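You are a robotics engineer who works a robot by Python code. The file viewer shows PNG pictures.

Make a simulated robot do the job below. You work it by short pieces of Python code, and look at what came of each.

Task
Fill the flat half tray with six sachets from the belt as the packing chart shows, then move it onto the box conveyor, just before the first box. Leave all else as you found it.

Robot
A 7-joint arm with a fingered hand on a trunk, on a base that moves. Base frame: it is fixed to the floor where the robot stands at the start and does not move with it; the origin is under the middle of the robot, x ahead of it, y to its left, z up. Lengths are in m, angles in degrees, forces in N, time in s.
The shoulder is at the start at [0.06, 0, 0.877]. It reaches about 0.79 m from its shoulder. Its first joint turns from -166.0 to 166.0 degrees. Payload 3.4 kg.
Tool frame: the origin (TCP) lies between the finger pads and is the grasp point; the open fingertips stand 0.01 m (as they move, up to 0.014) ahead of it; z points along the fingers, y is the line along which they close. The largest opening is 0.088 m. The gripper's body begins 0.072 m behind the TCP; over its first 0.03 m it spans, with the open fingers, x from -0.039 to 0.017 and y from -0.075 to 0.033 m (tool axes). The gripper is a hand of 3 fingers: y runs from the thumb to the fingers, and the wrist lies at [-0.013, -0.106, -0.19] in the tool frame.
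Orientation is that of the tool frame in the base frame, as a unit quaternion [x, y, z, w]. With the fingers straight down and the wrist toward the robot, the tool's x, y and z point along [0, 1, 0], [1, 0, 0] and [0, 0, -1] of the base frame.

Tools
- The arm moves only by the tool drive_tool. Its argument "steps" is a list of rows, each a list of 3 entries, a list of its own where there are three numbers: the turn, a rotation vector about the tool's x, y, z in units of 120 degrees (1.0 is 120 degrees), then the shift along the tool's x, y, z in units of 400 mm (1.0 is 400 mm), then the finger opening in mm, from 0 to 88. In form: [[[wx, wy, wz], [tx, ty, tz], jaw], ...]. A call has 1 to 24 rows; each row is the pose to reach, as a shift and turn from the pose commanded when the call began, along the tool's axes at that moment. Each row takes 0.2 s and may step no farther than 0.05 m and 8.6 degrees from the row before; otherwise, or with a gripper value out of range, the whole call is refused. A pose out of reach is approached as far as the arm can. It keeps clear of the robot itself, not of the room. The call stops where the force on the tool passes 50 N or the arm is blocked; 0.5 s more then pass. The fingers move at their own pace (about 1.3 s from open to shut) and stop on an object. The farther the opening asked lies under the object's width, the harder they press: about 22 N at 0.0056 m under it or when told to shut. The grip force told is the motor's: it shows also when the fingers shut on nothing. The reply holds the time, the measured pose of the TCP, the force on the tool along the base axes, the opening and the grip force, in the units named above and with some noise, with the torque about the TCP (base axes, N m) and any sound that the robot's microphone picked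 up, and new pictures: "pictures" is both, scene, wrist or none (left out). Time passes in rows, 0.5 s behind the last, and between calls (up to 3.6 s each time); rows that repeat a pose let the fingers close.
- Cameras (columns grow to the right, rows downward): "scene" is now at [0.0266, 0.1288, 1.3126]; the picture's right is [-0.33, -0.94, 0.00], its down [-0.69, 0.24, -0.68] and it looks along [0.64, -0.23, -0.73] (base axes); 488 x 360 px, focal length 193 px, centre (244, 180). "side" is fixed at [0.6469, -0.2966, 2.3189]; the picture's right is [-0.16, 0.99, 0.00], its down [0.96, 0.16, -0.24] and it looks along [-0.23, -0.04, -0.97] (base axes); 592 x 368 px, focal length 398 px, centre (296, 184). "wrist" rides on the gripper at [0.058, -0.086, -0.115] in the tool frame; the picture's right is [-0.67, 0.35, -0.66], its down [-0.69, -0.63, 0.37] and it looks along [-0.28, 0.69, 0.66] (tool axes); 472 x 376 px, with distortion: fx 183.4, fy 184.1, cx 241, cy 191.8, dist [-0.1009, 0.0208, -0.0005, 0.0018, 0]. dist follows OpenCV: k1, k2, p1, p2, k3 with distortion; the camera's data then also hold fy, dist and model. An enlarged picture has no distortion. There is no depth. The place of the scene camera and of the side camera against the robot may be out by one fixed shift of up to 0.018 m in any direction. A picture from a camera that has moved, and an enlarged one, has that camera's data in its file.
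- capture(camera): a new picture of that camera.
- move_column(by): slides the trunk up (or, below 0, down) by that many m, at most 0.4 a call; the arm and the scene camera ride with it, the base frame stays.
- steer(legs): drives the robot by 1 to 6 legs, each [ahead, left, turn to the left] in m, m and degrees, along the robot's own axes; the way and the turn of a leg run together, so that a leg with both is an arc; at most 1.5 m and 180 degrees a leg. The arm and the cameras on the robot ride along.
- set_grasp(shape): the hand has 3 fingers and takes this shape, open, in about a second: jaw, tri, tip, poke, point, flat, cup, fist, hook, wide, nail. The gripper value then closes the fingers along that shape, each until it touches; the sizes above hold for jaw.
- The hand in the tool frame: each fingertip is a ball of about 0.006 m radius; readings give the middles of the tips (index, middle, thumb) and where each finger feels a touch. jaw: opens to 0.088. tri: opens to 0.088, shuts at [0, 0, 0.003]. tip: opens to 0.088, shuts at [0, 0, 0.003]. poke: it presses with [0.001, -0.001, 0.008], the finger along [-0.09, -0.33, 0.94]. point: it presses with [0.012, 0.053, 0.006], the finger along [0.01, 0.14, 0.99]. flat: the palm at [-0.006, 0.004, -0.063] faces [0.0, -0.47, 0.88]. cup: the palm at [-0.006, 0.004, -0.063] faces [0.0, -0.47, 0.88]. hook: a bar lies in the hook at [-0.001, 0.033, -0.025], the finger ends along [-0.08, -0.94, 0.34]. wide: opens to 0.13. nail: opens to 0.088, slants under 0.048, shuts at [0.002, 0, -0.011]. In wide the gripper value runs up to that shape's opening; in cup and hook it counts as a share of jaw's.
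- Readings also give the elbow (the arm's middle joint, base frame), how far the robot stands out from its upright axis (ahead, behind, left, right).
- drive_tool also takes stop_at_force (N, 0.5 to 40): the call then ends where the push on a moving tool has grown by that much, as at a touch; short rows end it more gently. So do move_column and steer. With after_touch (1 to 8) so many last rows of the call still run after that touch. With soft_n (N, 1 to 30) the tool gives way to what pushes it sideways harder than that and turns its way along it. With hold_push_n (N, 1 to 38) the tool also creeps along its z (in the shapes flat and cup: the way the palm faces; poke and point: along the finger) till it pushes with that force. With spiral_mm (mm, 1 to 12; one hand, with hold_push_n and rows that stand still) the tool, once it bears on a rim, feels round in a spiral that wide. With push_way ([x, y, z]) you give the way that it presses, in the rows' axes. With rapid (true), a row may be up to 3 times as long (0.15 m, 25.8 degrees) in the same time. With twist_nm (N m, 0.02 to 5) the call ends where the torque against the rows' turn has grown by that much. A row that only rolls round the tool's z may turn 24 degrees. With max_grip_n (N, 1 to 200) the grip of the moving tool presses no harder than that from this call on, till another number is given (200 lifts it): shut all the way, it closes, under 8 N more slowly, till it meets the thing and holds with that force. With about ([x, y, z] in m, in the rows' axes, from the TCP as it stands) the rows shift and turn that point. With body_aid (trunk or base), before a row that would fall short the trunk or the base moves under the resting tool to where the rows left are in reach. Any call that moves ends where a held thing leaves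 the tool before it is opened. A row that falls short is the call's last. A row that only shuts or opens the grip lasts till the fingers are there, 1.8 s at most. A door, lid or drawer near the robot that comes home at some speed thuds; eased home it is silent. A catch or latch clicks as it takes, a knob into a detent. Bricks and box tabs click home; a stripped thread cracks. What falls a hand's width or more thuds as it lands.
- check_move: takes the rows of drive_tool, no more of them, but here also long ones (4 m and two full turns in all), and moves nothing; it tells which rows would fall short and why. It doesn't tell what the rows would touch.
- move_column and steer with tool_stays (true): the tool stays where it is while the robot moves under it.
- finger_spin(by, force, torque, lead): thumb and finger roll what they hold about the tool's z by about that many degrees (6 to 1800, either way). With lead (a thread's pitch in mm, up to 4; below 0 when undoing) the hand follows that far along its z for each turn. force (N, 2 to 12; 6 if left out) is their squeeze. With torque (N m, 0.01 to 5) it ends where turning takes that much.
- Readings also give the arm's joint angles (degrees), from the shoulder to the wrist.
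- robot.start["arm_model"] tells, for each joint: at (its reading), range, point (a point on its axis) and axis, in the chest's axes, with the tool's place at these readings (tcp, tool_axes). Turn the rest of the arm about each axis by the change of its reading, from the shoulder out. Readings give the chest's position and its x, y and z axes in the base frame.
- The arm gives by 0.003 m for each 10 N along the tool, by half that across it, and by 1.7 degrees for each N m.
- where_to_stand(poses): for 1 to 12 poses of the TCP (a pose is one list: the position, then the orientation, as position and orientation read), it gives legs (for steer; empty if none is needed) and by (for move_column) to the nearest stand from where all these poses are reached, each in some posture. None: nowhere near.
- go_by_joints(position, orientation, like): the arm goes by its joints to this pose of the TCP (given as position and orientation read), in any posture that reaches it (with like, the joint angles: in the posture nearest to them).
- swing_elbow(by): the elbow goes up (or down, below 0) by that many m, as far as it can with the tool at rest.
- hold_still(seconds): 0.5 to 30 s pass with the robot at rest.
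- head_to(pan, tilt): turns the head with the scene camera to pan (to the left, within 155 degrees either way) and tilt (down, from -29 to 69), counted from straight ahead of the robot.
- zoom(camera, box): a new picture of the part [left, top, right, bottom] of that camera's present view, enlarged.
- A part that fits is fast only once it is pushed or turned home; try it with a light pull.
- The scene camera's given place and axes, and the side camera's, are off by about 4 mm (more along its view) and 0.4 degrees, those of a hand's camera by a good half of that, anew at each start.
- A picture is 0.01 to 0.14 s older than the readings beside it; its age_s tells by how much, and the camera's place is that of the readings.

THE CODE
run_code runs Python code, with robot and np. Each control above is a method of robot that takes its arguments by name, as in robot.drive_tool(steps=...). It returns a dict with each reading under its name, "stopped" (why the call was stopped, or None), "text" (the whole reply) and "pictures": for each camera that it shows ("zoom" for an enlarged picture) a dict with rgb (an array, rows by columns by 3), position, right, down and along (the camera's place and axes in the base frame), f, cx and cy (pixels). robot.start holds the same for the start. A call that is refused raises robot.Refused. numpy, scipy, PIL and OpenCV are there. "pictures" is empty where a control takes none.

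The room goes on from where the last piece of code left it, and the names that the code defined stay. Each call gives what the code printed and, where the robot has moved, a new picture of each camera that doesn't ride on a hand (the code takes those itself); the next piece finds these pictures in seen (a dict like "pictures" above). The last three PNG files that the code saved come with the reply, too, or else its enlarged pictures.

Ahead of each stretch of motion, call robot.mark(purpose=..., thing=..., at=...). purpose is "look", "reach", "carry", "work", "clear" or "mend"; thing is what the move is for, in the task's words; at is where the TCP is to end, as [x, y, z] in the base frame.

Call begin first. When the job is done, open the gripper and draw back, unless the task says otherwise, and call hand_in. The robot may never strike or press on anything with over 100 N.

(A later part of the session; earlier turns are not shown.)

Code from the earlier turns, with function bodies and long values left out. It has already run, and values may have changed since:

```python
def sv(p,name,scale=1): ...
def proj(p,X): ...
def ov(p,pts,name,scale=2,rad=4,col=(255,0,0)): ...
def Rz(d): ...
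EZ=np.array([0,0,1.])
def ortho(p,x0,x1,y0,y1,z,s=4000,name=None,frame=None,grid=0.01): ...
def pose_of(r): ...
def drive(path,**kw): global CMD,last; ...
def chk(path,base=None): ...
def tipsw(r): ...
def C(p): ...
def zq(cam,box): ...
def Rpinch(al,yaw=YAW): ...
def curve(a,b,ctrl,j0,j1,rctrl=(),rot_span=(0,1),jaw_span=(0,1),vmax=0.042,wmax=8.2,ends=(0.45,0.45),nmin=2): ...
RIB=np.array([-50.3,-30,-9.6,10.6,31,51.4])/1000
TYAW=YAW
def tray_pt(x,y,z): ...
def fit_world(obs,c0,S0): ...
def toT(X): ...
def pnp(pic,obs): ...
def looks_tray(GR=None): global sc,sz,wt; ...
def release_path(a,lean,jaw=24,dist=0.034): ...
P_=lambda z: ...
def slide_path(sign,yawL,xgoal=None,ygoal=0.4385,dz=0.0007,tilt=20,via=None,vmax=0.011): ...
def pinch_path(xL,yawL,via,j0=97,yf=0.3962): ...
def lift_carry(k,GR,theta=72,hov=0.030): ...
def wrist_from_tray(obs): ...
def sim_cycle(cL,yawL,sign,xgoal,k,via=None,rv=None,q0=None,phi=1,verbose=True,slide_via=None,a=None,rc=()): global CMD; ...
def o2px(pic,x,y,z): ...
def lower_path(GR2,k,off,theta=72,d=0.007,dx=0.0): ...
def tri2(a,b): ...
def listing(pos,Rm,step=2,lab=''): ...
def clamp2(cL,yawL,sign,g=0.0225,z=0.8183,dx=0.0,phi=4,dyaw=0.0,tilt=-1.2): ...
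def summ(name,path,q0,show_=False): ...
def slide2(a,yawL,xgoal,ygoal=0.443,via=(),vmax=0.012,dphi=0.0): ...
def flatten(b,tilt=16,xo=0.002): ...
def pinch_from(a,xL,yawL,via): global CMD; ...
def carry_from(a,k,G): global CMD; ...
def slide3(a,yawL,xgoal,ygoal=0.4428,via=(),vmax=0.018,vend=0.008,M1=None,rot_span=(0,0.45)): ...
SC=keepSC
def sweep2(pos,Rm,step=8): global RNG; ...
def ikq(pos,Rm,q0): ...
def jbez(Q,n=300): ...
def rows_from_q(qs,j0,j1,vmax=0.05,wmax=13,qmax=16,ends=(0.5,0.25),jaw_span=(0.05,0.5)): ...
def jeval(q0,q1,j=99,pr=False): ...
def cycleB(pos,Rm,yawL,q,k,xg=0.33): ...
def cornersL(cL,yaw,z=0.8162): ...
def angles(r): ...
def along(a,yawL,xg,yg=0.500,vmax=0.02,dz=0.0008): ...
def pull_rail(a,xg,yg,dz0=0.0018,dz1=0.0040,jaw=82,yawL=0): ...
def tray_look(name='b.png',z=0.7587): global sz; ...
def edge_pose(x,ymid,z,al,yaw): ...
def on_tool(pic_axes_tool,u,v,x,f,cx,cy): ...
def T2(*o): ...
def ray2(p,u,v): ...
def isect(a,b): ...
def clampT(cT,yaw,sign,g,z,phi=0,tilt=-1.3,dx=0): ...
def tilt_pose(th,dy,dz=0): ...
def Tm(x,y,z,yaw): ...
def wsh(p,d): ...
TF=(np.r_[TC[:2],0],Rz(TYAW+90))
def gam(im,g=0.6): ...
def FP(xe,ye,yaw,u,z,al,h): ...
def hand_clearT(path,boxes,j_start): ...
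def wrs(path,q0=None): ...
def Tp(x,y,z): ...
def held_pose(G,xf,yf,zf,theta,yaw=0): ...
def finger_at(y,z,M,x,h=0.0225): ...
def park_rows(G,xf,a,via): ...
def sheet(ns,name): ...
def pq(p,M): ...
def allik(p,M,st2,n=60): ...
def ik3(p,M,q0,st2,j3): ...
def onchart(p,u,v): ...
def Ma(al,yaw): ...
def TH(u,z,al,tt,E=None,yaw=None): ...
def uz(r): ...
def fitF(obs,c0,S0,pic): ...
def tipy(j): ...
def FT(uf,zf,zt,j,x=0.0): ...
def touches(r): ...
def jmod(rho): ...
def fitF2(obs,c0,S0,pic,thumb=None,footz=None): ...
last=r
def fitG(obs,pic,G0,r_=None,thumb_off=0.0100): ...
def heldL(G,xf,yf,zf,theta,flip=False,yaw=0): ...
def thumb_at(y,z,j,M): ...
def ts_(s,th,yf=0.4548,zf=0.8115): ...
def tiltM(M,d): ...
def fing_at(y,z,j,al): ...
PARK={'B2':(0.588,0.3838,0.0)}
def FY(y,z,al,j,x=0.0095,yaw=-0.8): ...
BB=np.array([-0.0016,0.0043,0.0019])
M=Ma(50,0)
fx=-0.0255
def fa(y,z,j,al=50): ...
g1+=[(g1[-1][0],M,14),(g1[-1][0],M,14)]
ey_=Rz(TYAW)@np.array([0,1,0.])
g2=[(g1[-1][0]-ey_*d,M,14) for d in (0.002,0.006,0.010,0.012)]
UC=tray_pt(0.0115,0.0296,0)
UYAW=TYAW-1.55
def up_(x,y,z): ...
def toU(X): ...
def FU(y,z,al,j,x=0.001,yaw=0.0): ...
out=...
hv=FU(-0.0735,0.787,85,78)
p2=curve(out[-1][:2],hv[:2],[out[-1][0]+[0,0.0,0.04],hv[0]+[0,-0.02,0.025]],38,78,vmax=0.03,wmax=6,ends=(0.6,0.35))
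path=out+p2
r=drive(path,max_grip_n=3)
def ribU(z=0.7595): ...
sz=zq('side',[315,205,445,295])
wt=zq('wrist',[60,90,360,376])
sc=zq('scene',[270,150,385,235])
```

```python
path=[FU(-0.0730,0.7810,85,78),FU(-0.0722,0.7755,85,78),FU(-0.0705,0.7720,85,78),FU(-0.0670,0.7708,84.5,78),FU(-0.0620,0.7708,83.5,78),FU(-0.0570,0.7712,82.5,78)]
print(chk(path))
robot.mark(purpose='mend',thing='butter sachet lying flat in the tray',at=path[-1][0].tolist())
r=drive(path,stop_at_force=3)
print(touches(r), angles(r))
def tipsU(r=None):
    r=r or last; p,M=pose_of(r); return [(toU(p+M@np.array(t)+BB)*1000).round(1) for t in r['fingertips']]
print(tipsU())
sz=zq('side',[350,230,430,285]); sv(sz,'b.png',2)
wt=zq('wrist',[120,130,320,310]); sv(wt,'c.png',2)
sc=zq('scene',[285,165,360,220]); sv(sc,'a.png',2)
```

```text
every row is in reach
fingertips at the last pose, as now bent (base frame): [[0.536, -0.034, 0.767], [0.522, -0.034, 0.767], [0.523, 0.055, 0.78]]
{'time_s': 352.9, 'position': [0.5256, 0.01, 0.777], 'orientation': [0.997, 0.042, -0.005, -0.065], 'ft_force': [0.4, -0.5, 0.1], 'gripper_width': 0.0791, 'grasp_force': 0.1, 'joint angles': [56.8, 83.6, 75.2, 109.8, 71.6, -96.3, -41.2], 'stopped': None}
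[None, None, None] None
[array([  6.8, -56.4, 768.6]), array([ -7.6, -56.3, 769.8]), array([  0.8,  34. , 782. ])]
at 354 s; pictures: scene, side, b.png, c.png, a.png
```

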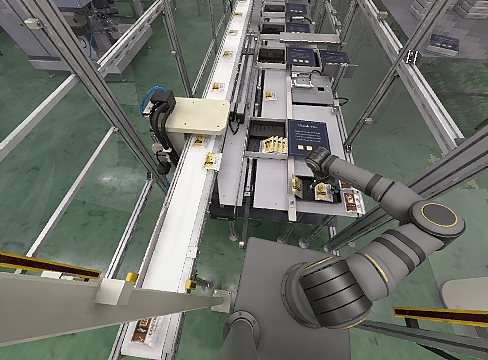

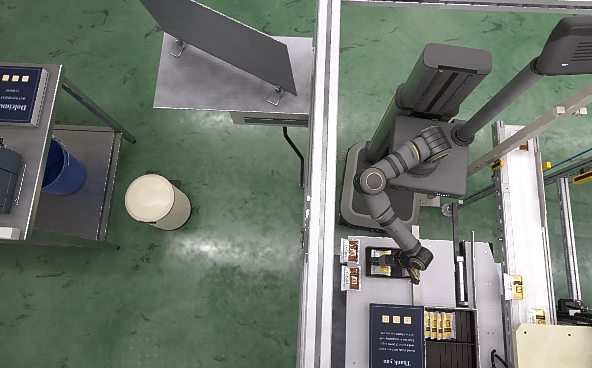

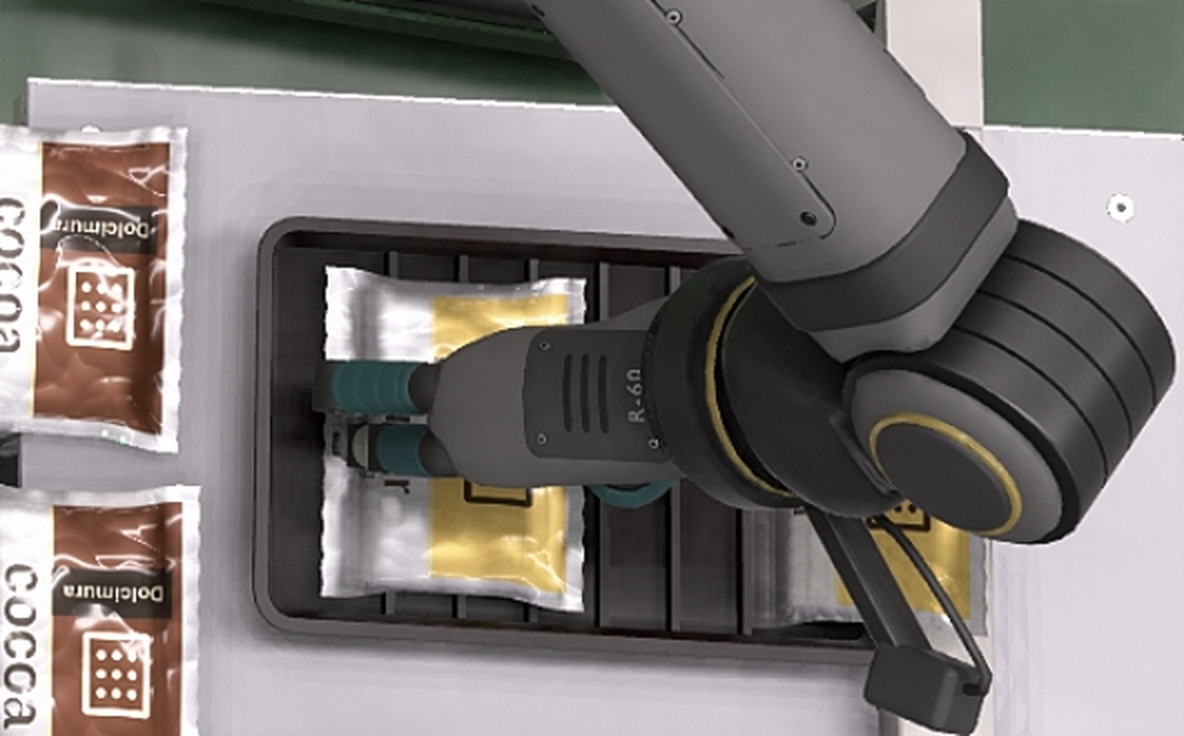

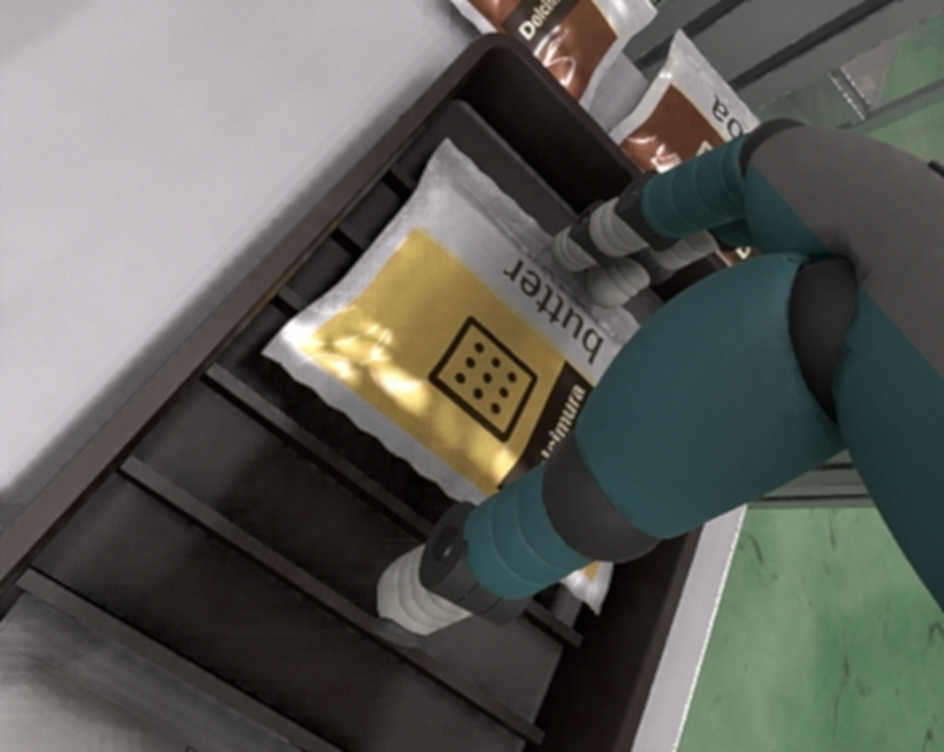

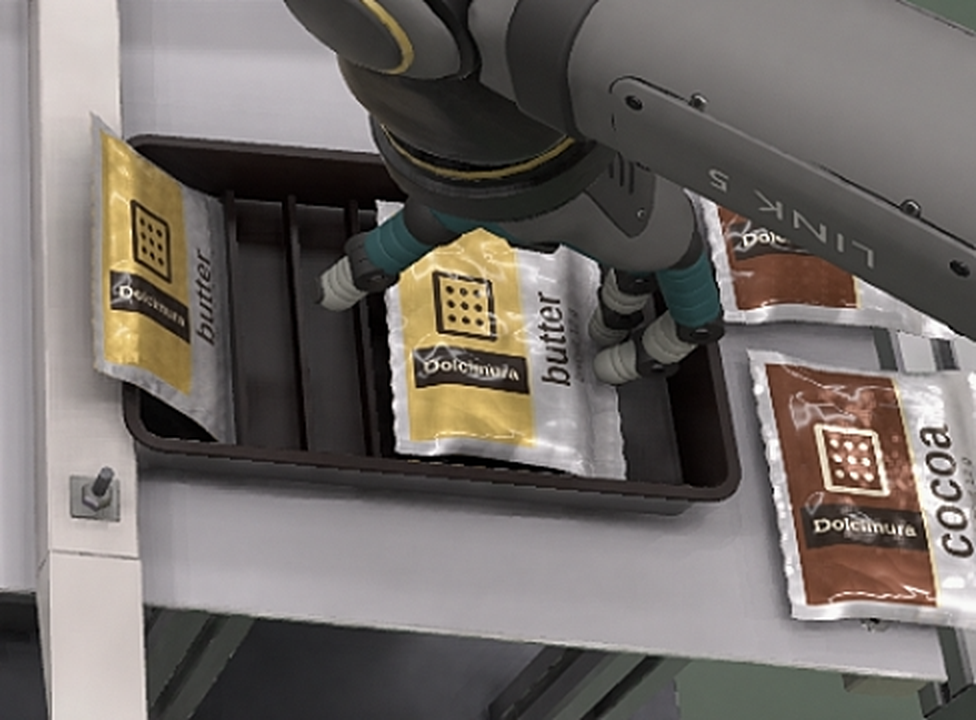

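```python
def reportU(c,S):
    for k in SC: print(k,(toU(c+S@SC[k])*1000).round(1))
    print('tilt',np.degrees(np.arccos(S[2,2])).round(1))
c,S=fit_world([('w-',sz,327,268),('w+',sz,322,596),('c-',sz,586,279),('c+',sz,583,611),('c+',sc,378,202),('c-',sc,398,453),('w-',sc,627,478)],up_(0,-0.03,0.767),Rz(UYAW))
reportU(c,S)
w2=wsh(wt,BB)
c,S=fit_world([('w-',sz,327,268),('w+',sz,322,596),('c-',sz,586,279),('c+',sz,583,611),('c+',sc,378,202),('c-',sc,398,453),('w-',sc,627,478),('w+',w2,447,139),('c+',w2,263,353),('c-',w2,598,612)],up_(0,-0.03,0.767),Rz(UYAW))
reportU(c,S)
p,M=pose_of(last); tp=[p+M@np.array(t)+BB for t in last['fingertips']]
print([(S.T@(t-c)*1000).round(1) for t in tp])
ov(C(sc),tp+ribU(),'a.png'); ov(w2,tp+ribU(),'c.png')
```

```text
res [1.7 0.6 1.2 0.7 0.7 1.9 0.7 1.3 0.5 0.7 1.1 0.7 2.3 2.9]
c+ [ 48.4   9.5 765. ]
c- [-44.6   8.4 765.1]
w+ [ 49.2 -63.4 760.1]
w- [-43.8 -64.5 760.2]
tilt 3.9
res [ 2.5 -0.2  1.8  0.   1.8  0.9  1.5  0.4 -0.3  1.4  1.4  0.3  2.2  3.1 -0.5 -0.7 -0.  -1.7 -0.7 -2.3]
c+ [ 47.6  10.2 764.9]
c- [-45.4   8.8 767.5]
w+ [ 48.5 -62.5 758.5]
w- [-44.5 -63.9 761. ]
tilt 5.3
[array([  4.6, -29. ,   8.3]), array([ -9.8, -28.7,   9.1]), array([-0.3, 62.2, 13.6])]
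at 354 s; pictures: a.png, c.png
```

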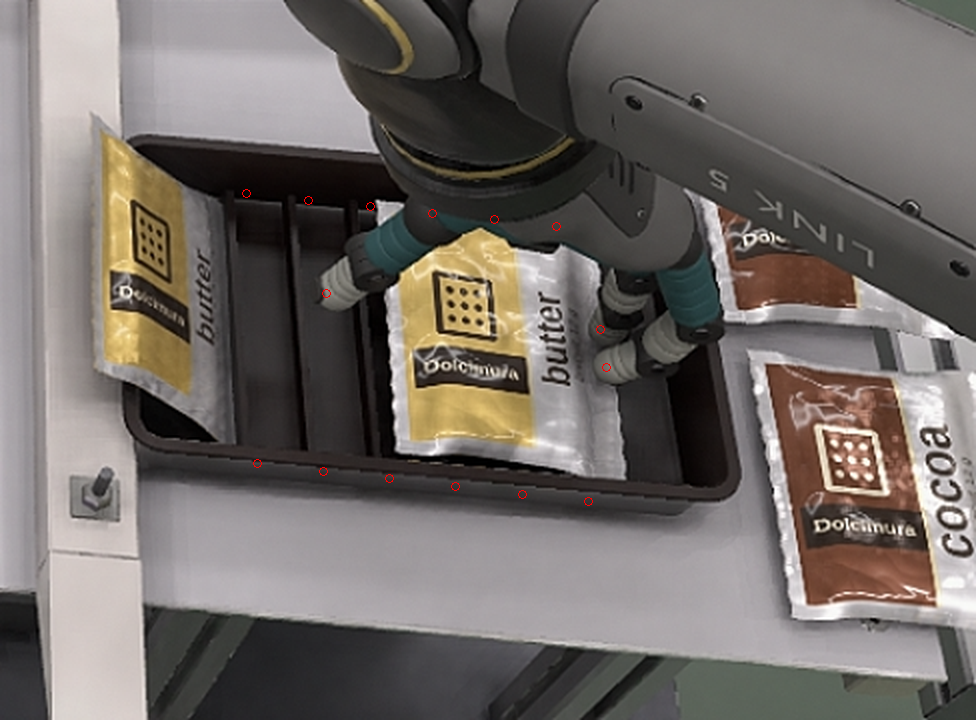

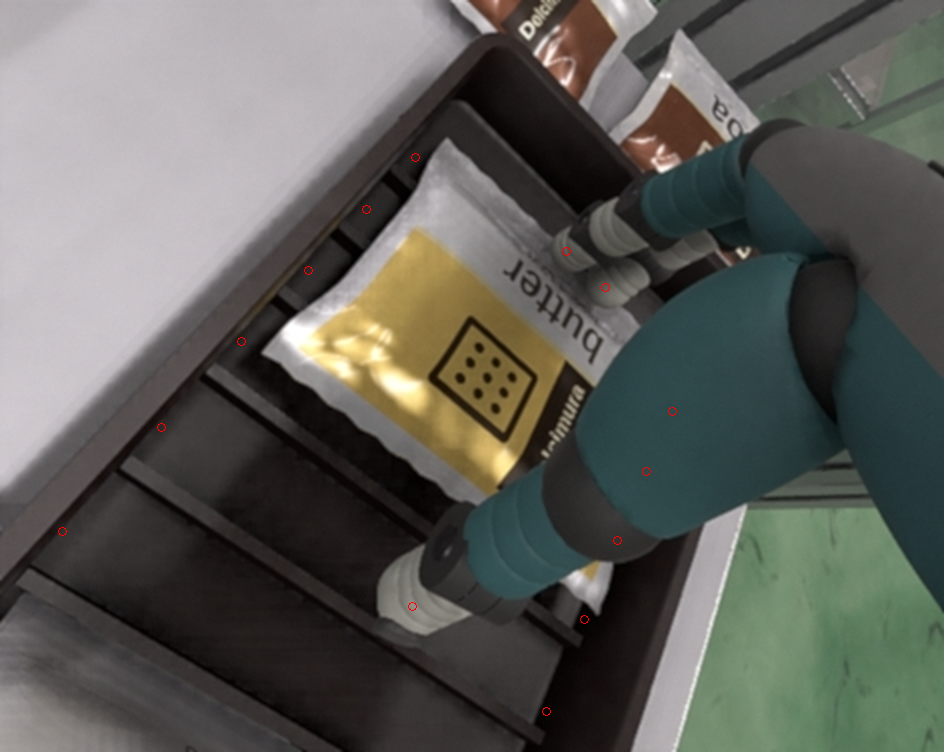

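```python
UF=lambda:(UC,Rz(UYAW))
sz2=zq('side',[355,235,425,280])
ortho(sz2,-0.08,0.08,-0.11,0.11,0.780,s=4500,name='a.png',frame=UF())
ortho(sc,-0.08,0.08,-0.11,0.11,0.780,s=4500,name='b.png',frame=UF())
gam(ortho(sz2,-0.08,0.08,-0.11,0.11,0.760,s=4500,frame=UF())).save('c.png')
```

```text
at 356 s; pictures: a.png, b.png, c.png
```

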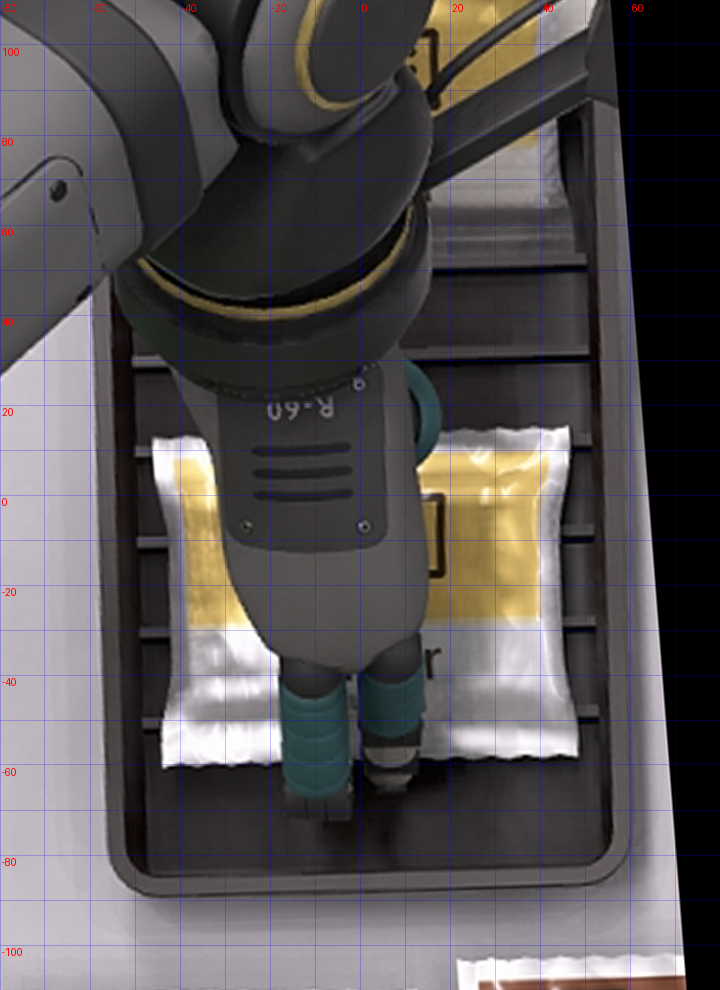

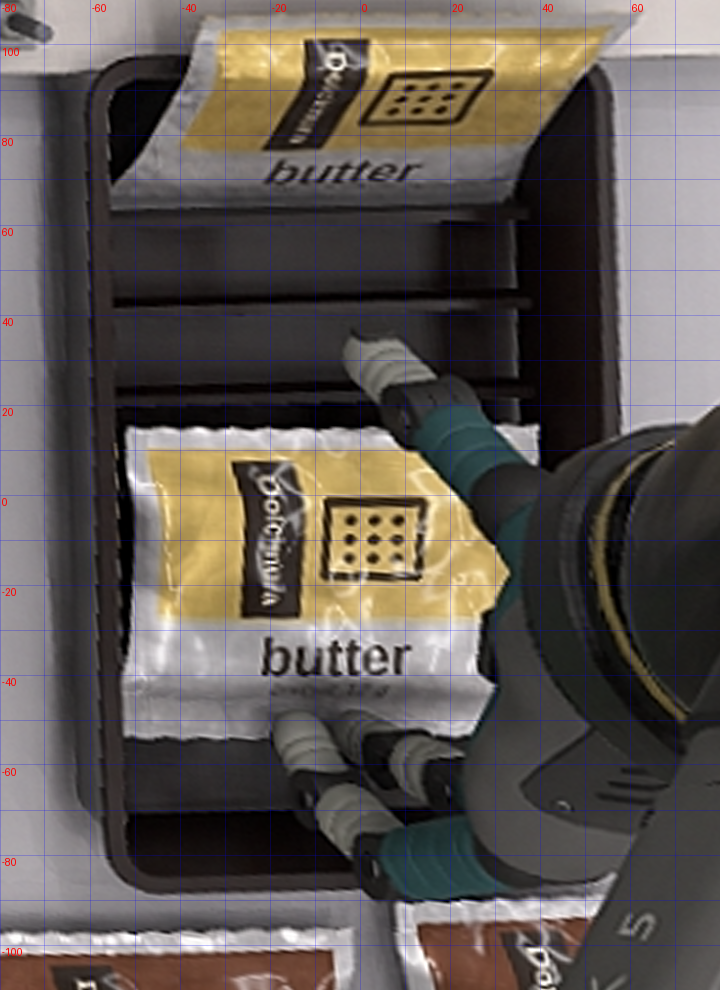

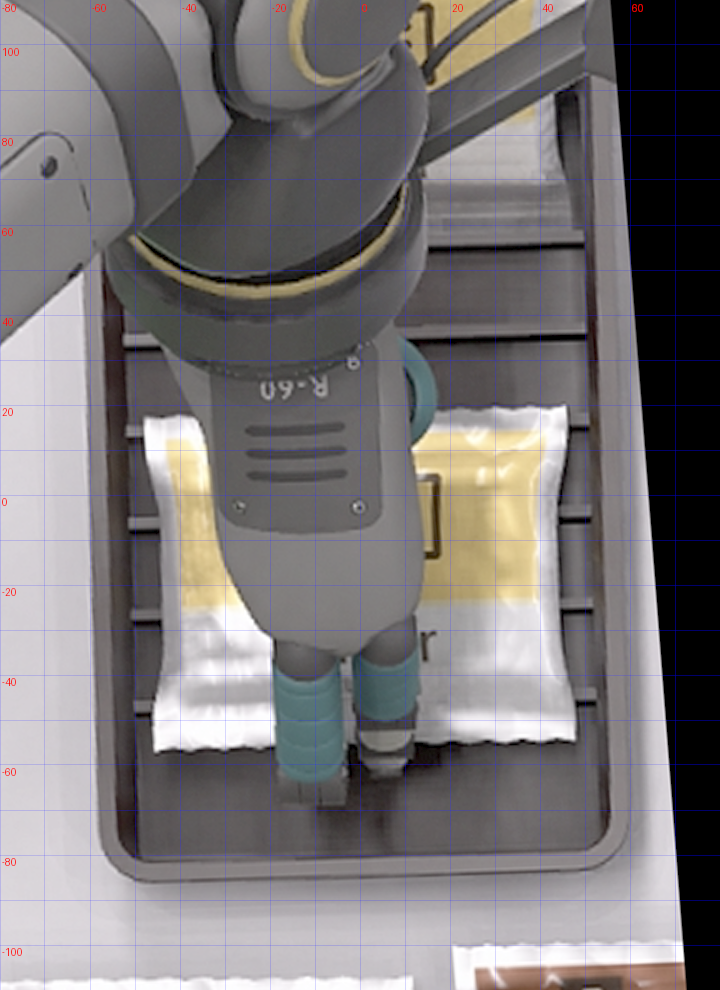

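```python
UC_old=UC.copy(); UYAW_old=UYAW
UC=UC+Rz(UYAW)@[-0.0005,0.0048,0]; UYAW=UYAW+1.3
print(toT(UC),UYAW)
sz=zq('side',[355,235,425,280]); sc=zq('scene',[285,165,360,220]); wt=zq('wrist',[120,130,320,310])
gam(ortho(sz,-0.08,0.08,-0.11,0.11,0.760,s=4500,frame=UF())).save('a.png')
ov(C(sc),ribU()+[up_(x,y,0.780) for x in(-0.045,0.045) for y in (-0.093,0.093)]+[up_(x,y,0.780) for x in(-0.0585,0.0585) for y in (-0.08,0,0.08)],'b.png')
ov(wsh(wt,BB),ribU(),'c.png')
```

```text
[0.0111 0.0344 0.    ] 6.05
at 356 s; pictures: a.png, b.png, c.png
```

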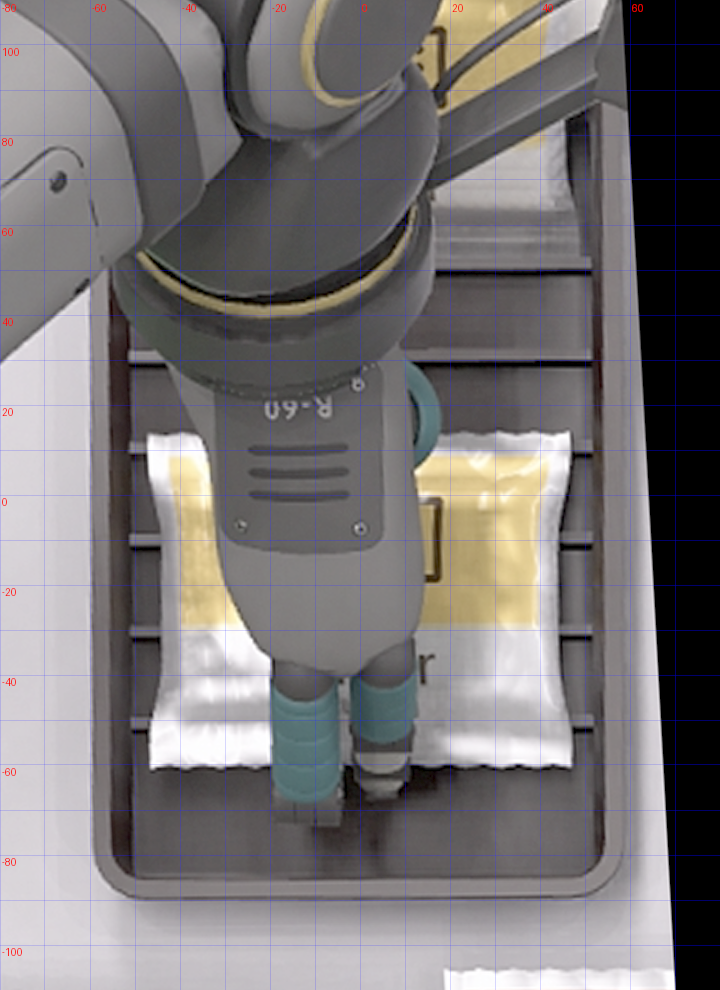

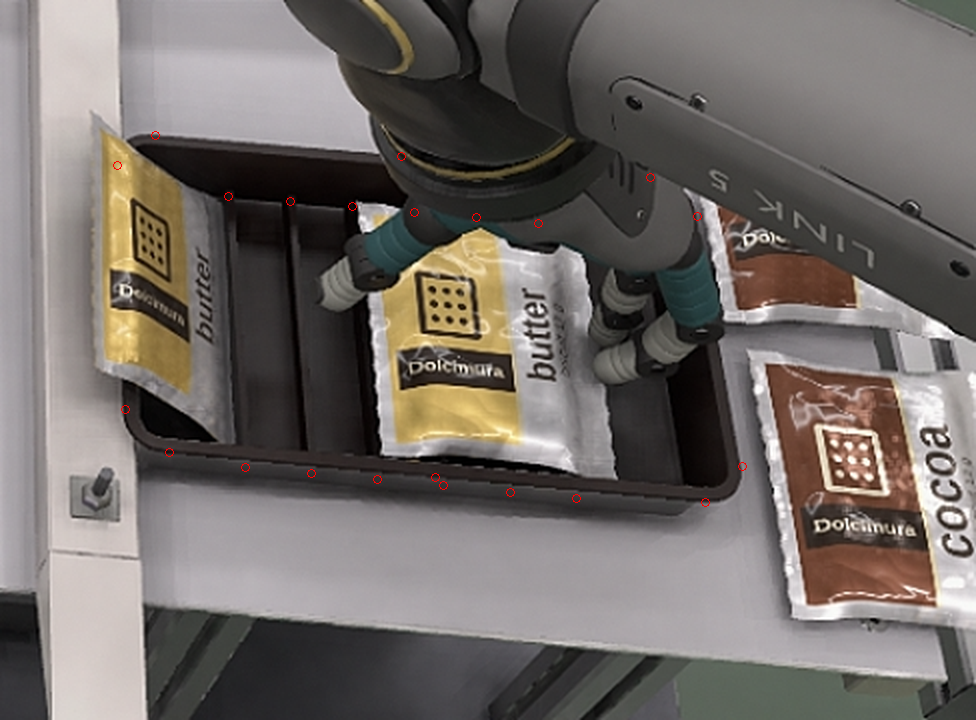

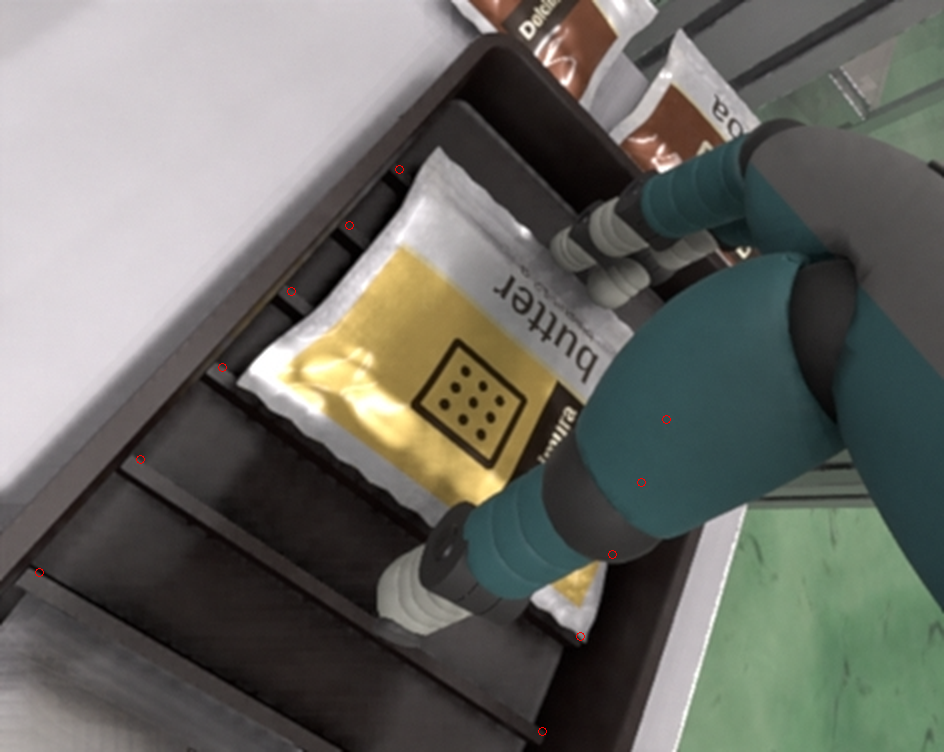

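```python
print(tipsU())
path=[FU(-0.0660,0.7705,84,78),FU(-0.0660,0.7697,84,78),FU(-0.0610,0.7695,83,78),FU(-0.0540,0.7695,81,78),FU(-0.0470,0.7695,79,78),FU(-0.0420,0.7695,78,78),FU(-0.0395,0.7695,78,78)]
robot.mark(purpose='mend',thing='butter sachet lying flat in the tray',at=path[-1][0].tolist())
r=drive(path,stop_at_force=3)
print(touches(r), tipsU())
def look3(zs=0.760):
    global sz,sc,wt
    sz=zq('side',[355,235,425,280]); sc=zq('scene',[285,165,360,220]); wt=zq('wrist',[120,130,320,310])
    gam(ortho(sz,-0.08,0.08,-0.11,0.11,zs,s=4500,frame=UF())).save('a.png')
    p,M=pose_of(last); tp=[p+M@np.array(t)+BB for t in last['fingertips']]
    ov(C(sc),ribU()[1::2]+tp,'b.png')
    ov(wsh(wt,BB),ribU(),'c.png')
look3()
```

```text
[array([  5.9, -61.3, 768.6]), array([ -8.5, -61. , 769.8]), array([  1.9,  29.1, 782. ])]
{'time_s': 357.5, 'position': [0.524, 0.0304, 0.7803], 'orientation': [0.993, 0.053, -0.007, -0.103], 'ft_force': [-0.3, 0.1, -0.5], 'gripper_width': 0.0791, 'grasp_force': 0.0, 'joint angles': [56.9, 84.1, 77.1, 110.7, 74.2, -94.7, -41.9], 'stopped': None}
[None, None, None] [array([  7.4, -39.8, 768.6]), array([ -7. , -39.9, 769.7]), array([  1.5,  49.2, 788.8])]
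at 358 s; pictures: scene, side, a.png, b.png, c.png
```

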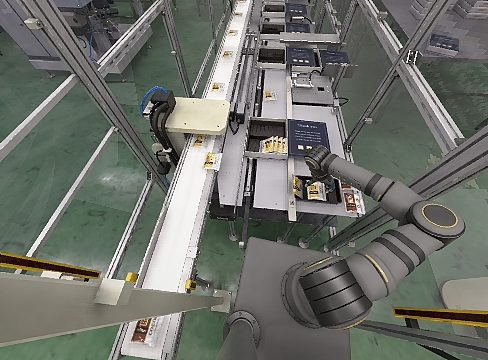

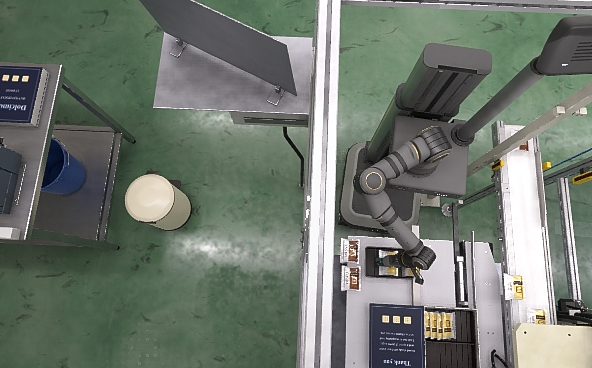

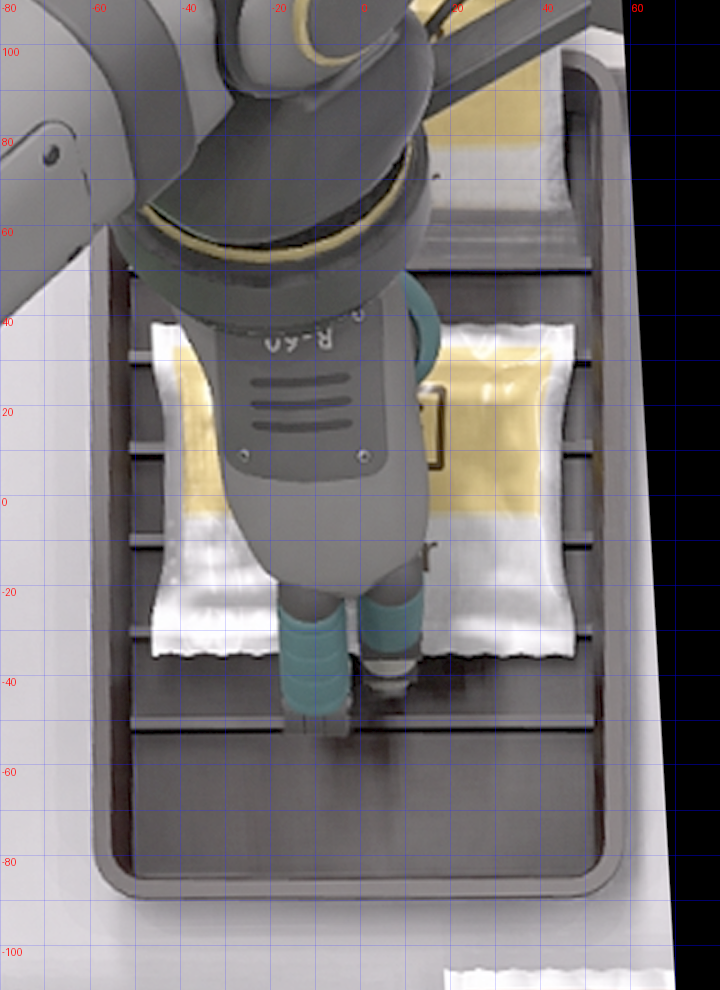

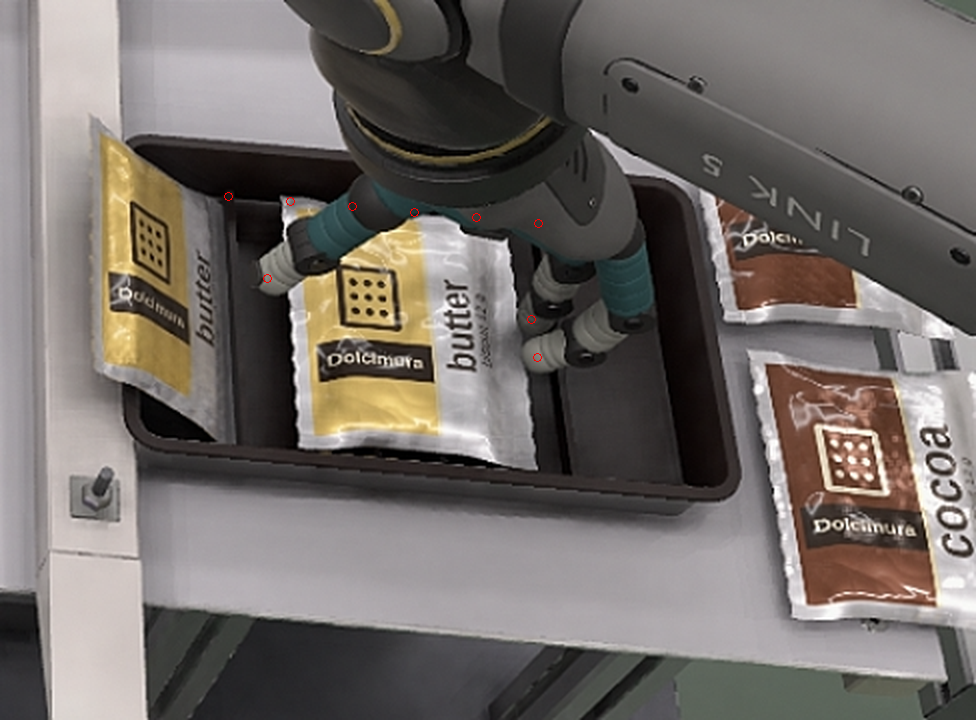

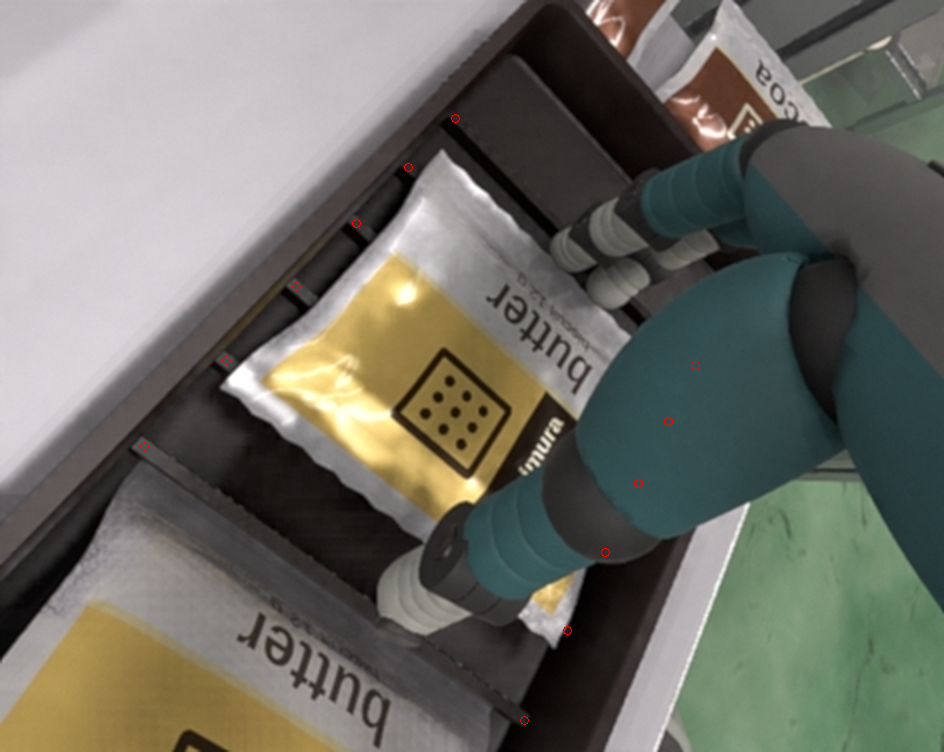

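```python
def oo(k,pic,x,y,z):
    u,v=proj(C(pic),up_(x/1000,y/1000,z))*2; return (k,pic,u,v)
w2=wsh(wt,BB)
c,S=fit_world([oo('w-',sz,-46.5,-35.5,.76),oo('w+',sz,47.5,-35.7,.76),oo('c-',sz,-46.5,38,.76),oo('c+',sz,47.3,38,.76),('c+',sc,283,196),('c-',sc,301,448),('w-',sc,537,468),('w+',w2,443,151),('c+',w2,220,384),('c-',w2,555,648)],up_(0,0,0.766),Rz(UYAW))
reportU(c,S)
p,M=pose_of(last); tp=[p+M@np.array(t)+BB for t in last['fingertips']]
print([(S.T@(t-c)*1000).round(1) for t in tp])
wz=zq('wrist',[215,180,285,240]); sv(wz,'a.png',2)
sc2=zq('scene',[315,180,345,205]); sv(sc2,'b.png',2)
```

```text
res [ 0.1  0.7  0.1  0.  -0.1  0.9 -0.4  0.4 -0.8  0.2 -0.7 -0.3  0.1  0.6  0.4 -0.3  1.   0.6  0.7 -0.2]
c+ [ 47.9  36.2 766. ]
c- [-45.1  36.4 766.2]
w+ [ 47.7 -36.8 766. ]
w- [-45.3 -36.6 766.2]
tilt 0.1
[array([  6.2, -39.6,   2.5]), array([ -8.2, -39.7,   3.6]), array([ 0. , 49.4, 22.7])]
at 358 s; pictures: a.png, b.png
```

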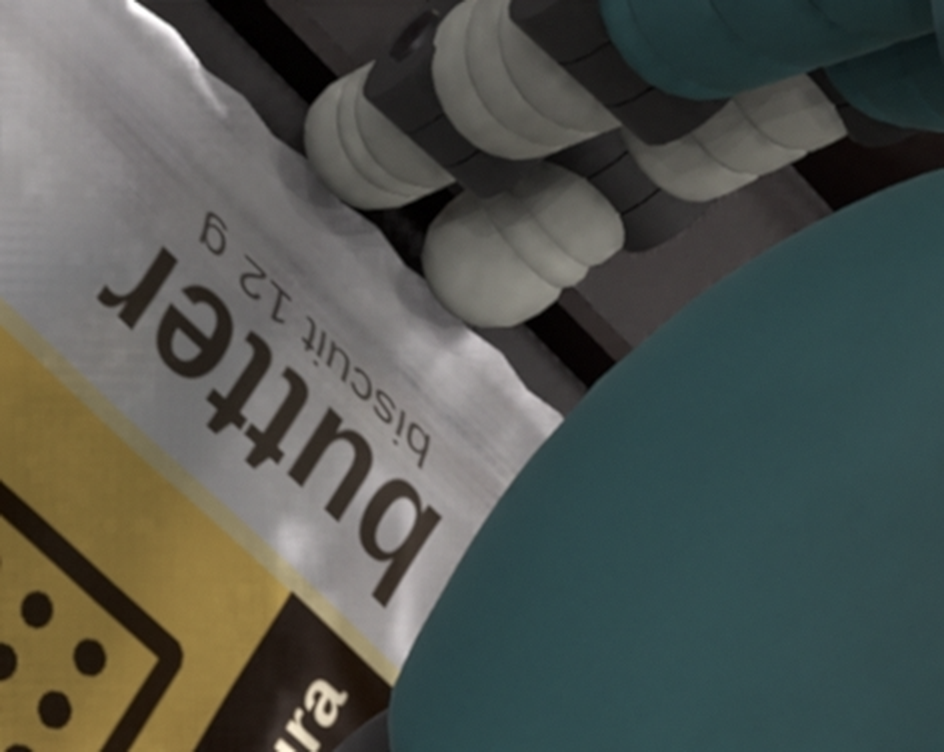

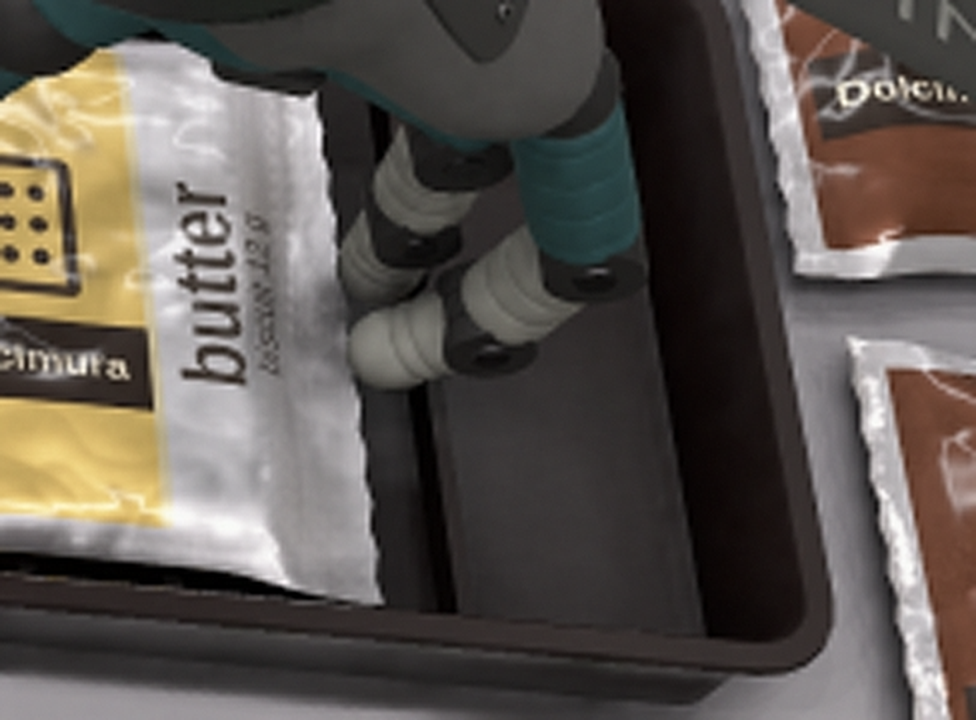

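```python
def rayU_x(pic,u,v,x):
    q=C(pic); d=q['along']+q['right']*(u/2-q['cx'])/q['f']+q['down']*(v/2-q['cy'])/q.get('fy',q['f'])
    o=toU(q['position']); dd=Rz(UYAW).T@d; t=(x-o[0])/dd[0]; return ((o+t*dd)*1000).round(1)
print('mid ball',rayU_x(sc2,388,350,-0.007))
for x in (-0.012,-0.0135,-0.015): print('DIP',rayU_x(sc2,490,357,x),'PIP',rayU_x(sc2,595,281,x-0.002))
print('idx DIP',rayU_x(sc2,415,245,0.001),'PIP',rayU_x(sc2,465,163,0.000))
w3=wsh(wz,BB)
print('idx DIP cover wrist',rayU_x(w3,415,36,0.0135), 'idx ball',rayU_x(w3,365,142,0.0074),'mid ball',rayU_x(w3,495,258,-0.007))
print(toU(T2((w3,660,205),(sc2,478,328)))*1000, toU(T2((w3,495,258),(sc2,388,350)))*1000, toU(T2((w3,750,140),(sc2,520,285)))*1000)
```

```text
mid ball [ -7.  -40.3 771. ]
DIP [-12.  -50.7 780.1] PIP [-14.  -54.8 806.6]
DIP [-13.5 -49.5 782.7] PIP [-15.5 -53.7 809. ]
DIP [-15.  -48.4 785.2] PIP [-17.  -52.5 811.5]
idx DIP [  1.  -39.3 787.3] PIP [  0.  -37.2 811.6]
idx DIP cover wrist [ 13.5 -41.1 782.1] idx ball [  7.4 -39.7 769.4] mid ball [ -7.  -39.6 771.2]
Traceback (most recent call last):
  File "code250", line 9, in <module>
    print(toU(T2((w3,660,205),(sc2,478,328)))*1000, toU(T2((w3,495,258),(sc2,388,350)))*1000, toU(T2((w3,750,140),(sc2,520,285)))*1000)
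          ~~~^^^^^^^^^^^^^^^^^^^^^^^^^^^^^^^^
  File "code240", line 4, in toU
    def toU(X): return Rz(UYAW).T@(np.asarray(X)-UC)
                                   ~~~~~~~~~~^^^
ValueError: setting an array element with a sequence. The requested array has an inhomogeneous shape after 1 dimensions. The detected shape was (2,) + inhomogeneous part.
at 358 s; pictures: none, as the robot has not moved
```

```python
W=[(-41.5,769.0,78,78),(-41.7,765.0,78,78),(-41.2,761.8,78,78),(-40.0,761.4,78,78),(-38.3,761.6,78,78),(-37.0,763.3,78,78),(-35.5,766.8,77,78),(-33.3,772,75,74),(-30.5,777.5,72,68),(-27,783,69,62),(-23,787,65,55),(-18,788.5,61,48),(-12,787.5,57,41),(-5.5,784.5,52,34),(1,782,48,28)]
path=[FU(y/1000,z/1000,a,j) for y,z,a,j in W]
print(chk(path)); qs=wrs(path); summ('scoop',path,last['joint angles'])
```

```text
every row is in reach
fingertips at the last pose, as now bent (base frame): [[0.532, 0.011, 0.761], [0.518, 0.009, 0.762], [0.52, 0.077, 0.823]]
min wrist y -0.009, elbow y -0.162
scoop 15 end [ 71.  94.  86. 106.  89. -85. -61.] lim 21 err 0.0000 pole 0.251 self 0.066 dq 3
at 358 s; pictures: scene, side
```

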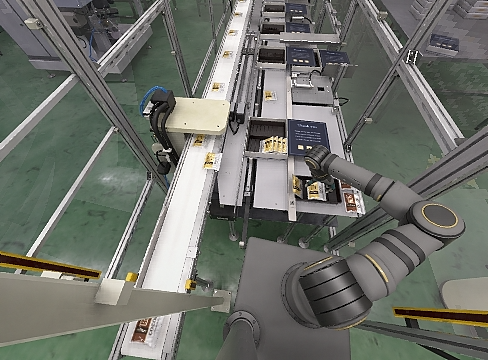

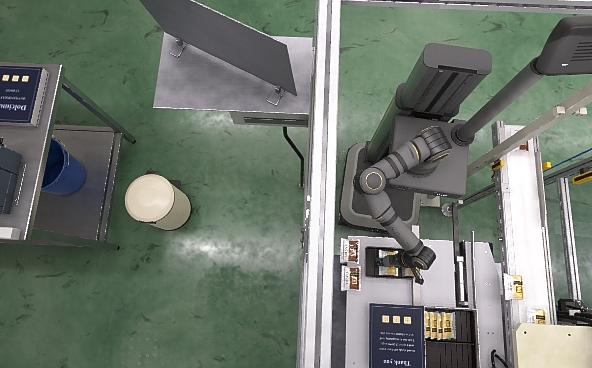

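```python
robot.mark(purpose='mend',thing='butter sachet lying flat in the tray',at=path[-1][0].tolist())
r=drive(path,stop_at_force=3)
print(touches(r), tipsU())
look3()
```

```text
{'time_s': 362.0, 'position': [0.5249, 0.0418, 0.796], 'orientation': [0.932, 0.051, -0.019, -0.357], 'ft_force': [0.1, 0.0, -0.1], 'gripper_width': 0.0283, 'grasp_force': 0.0, 'joint angles': [70.6, 97.4, 85.8, 105.5, 86.0, -85.6, -61.1], 'stopped': None}
[None, None, None] [array([ 10.1,   2. , 781.9]), array([ -4.8,   0.5, 782.8]), array([  4.5,  30.6, 810. ])]
at 362 s; pictures: scene, side, a.png, b.png, c.png
```

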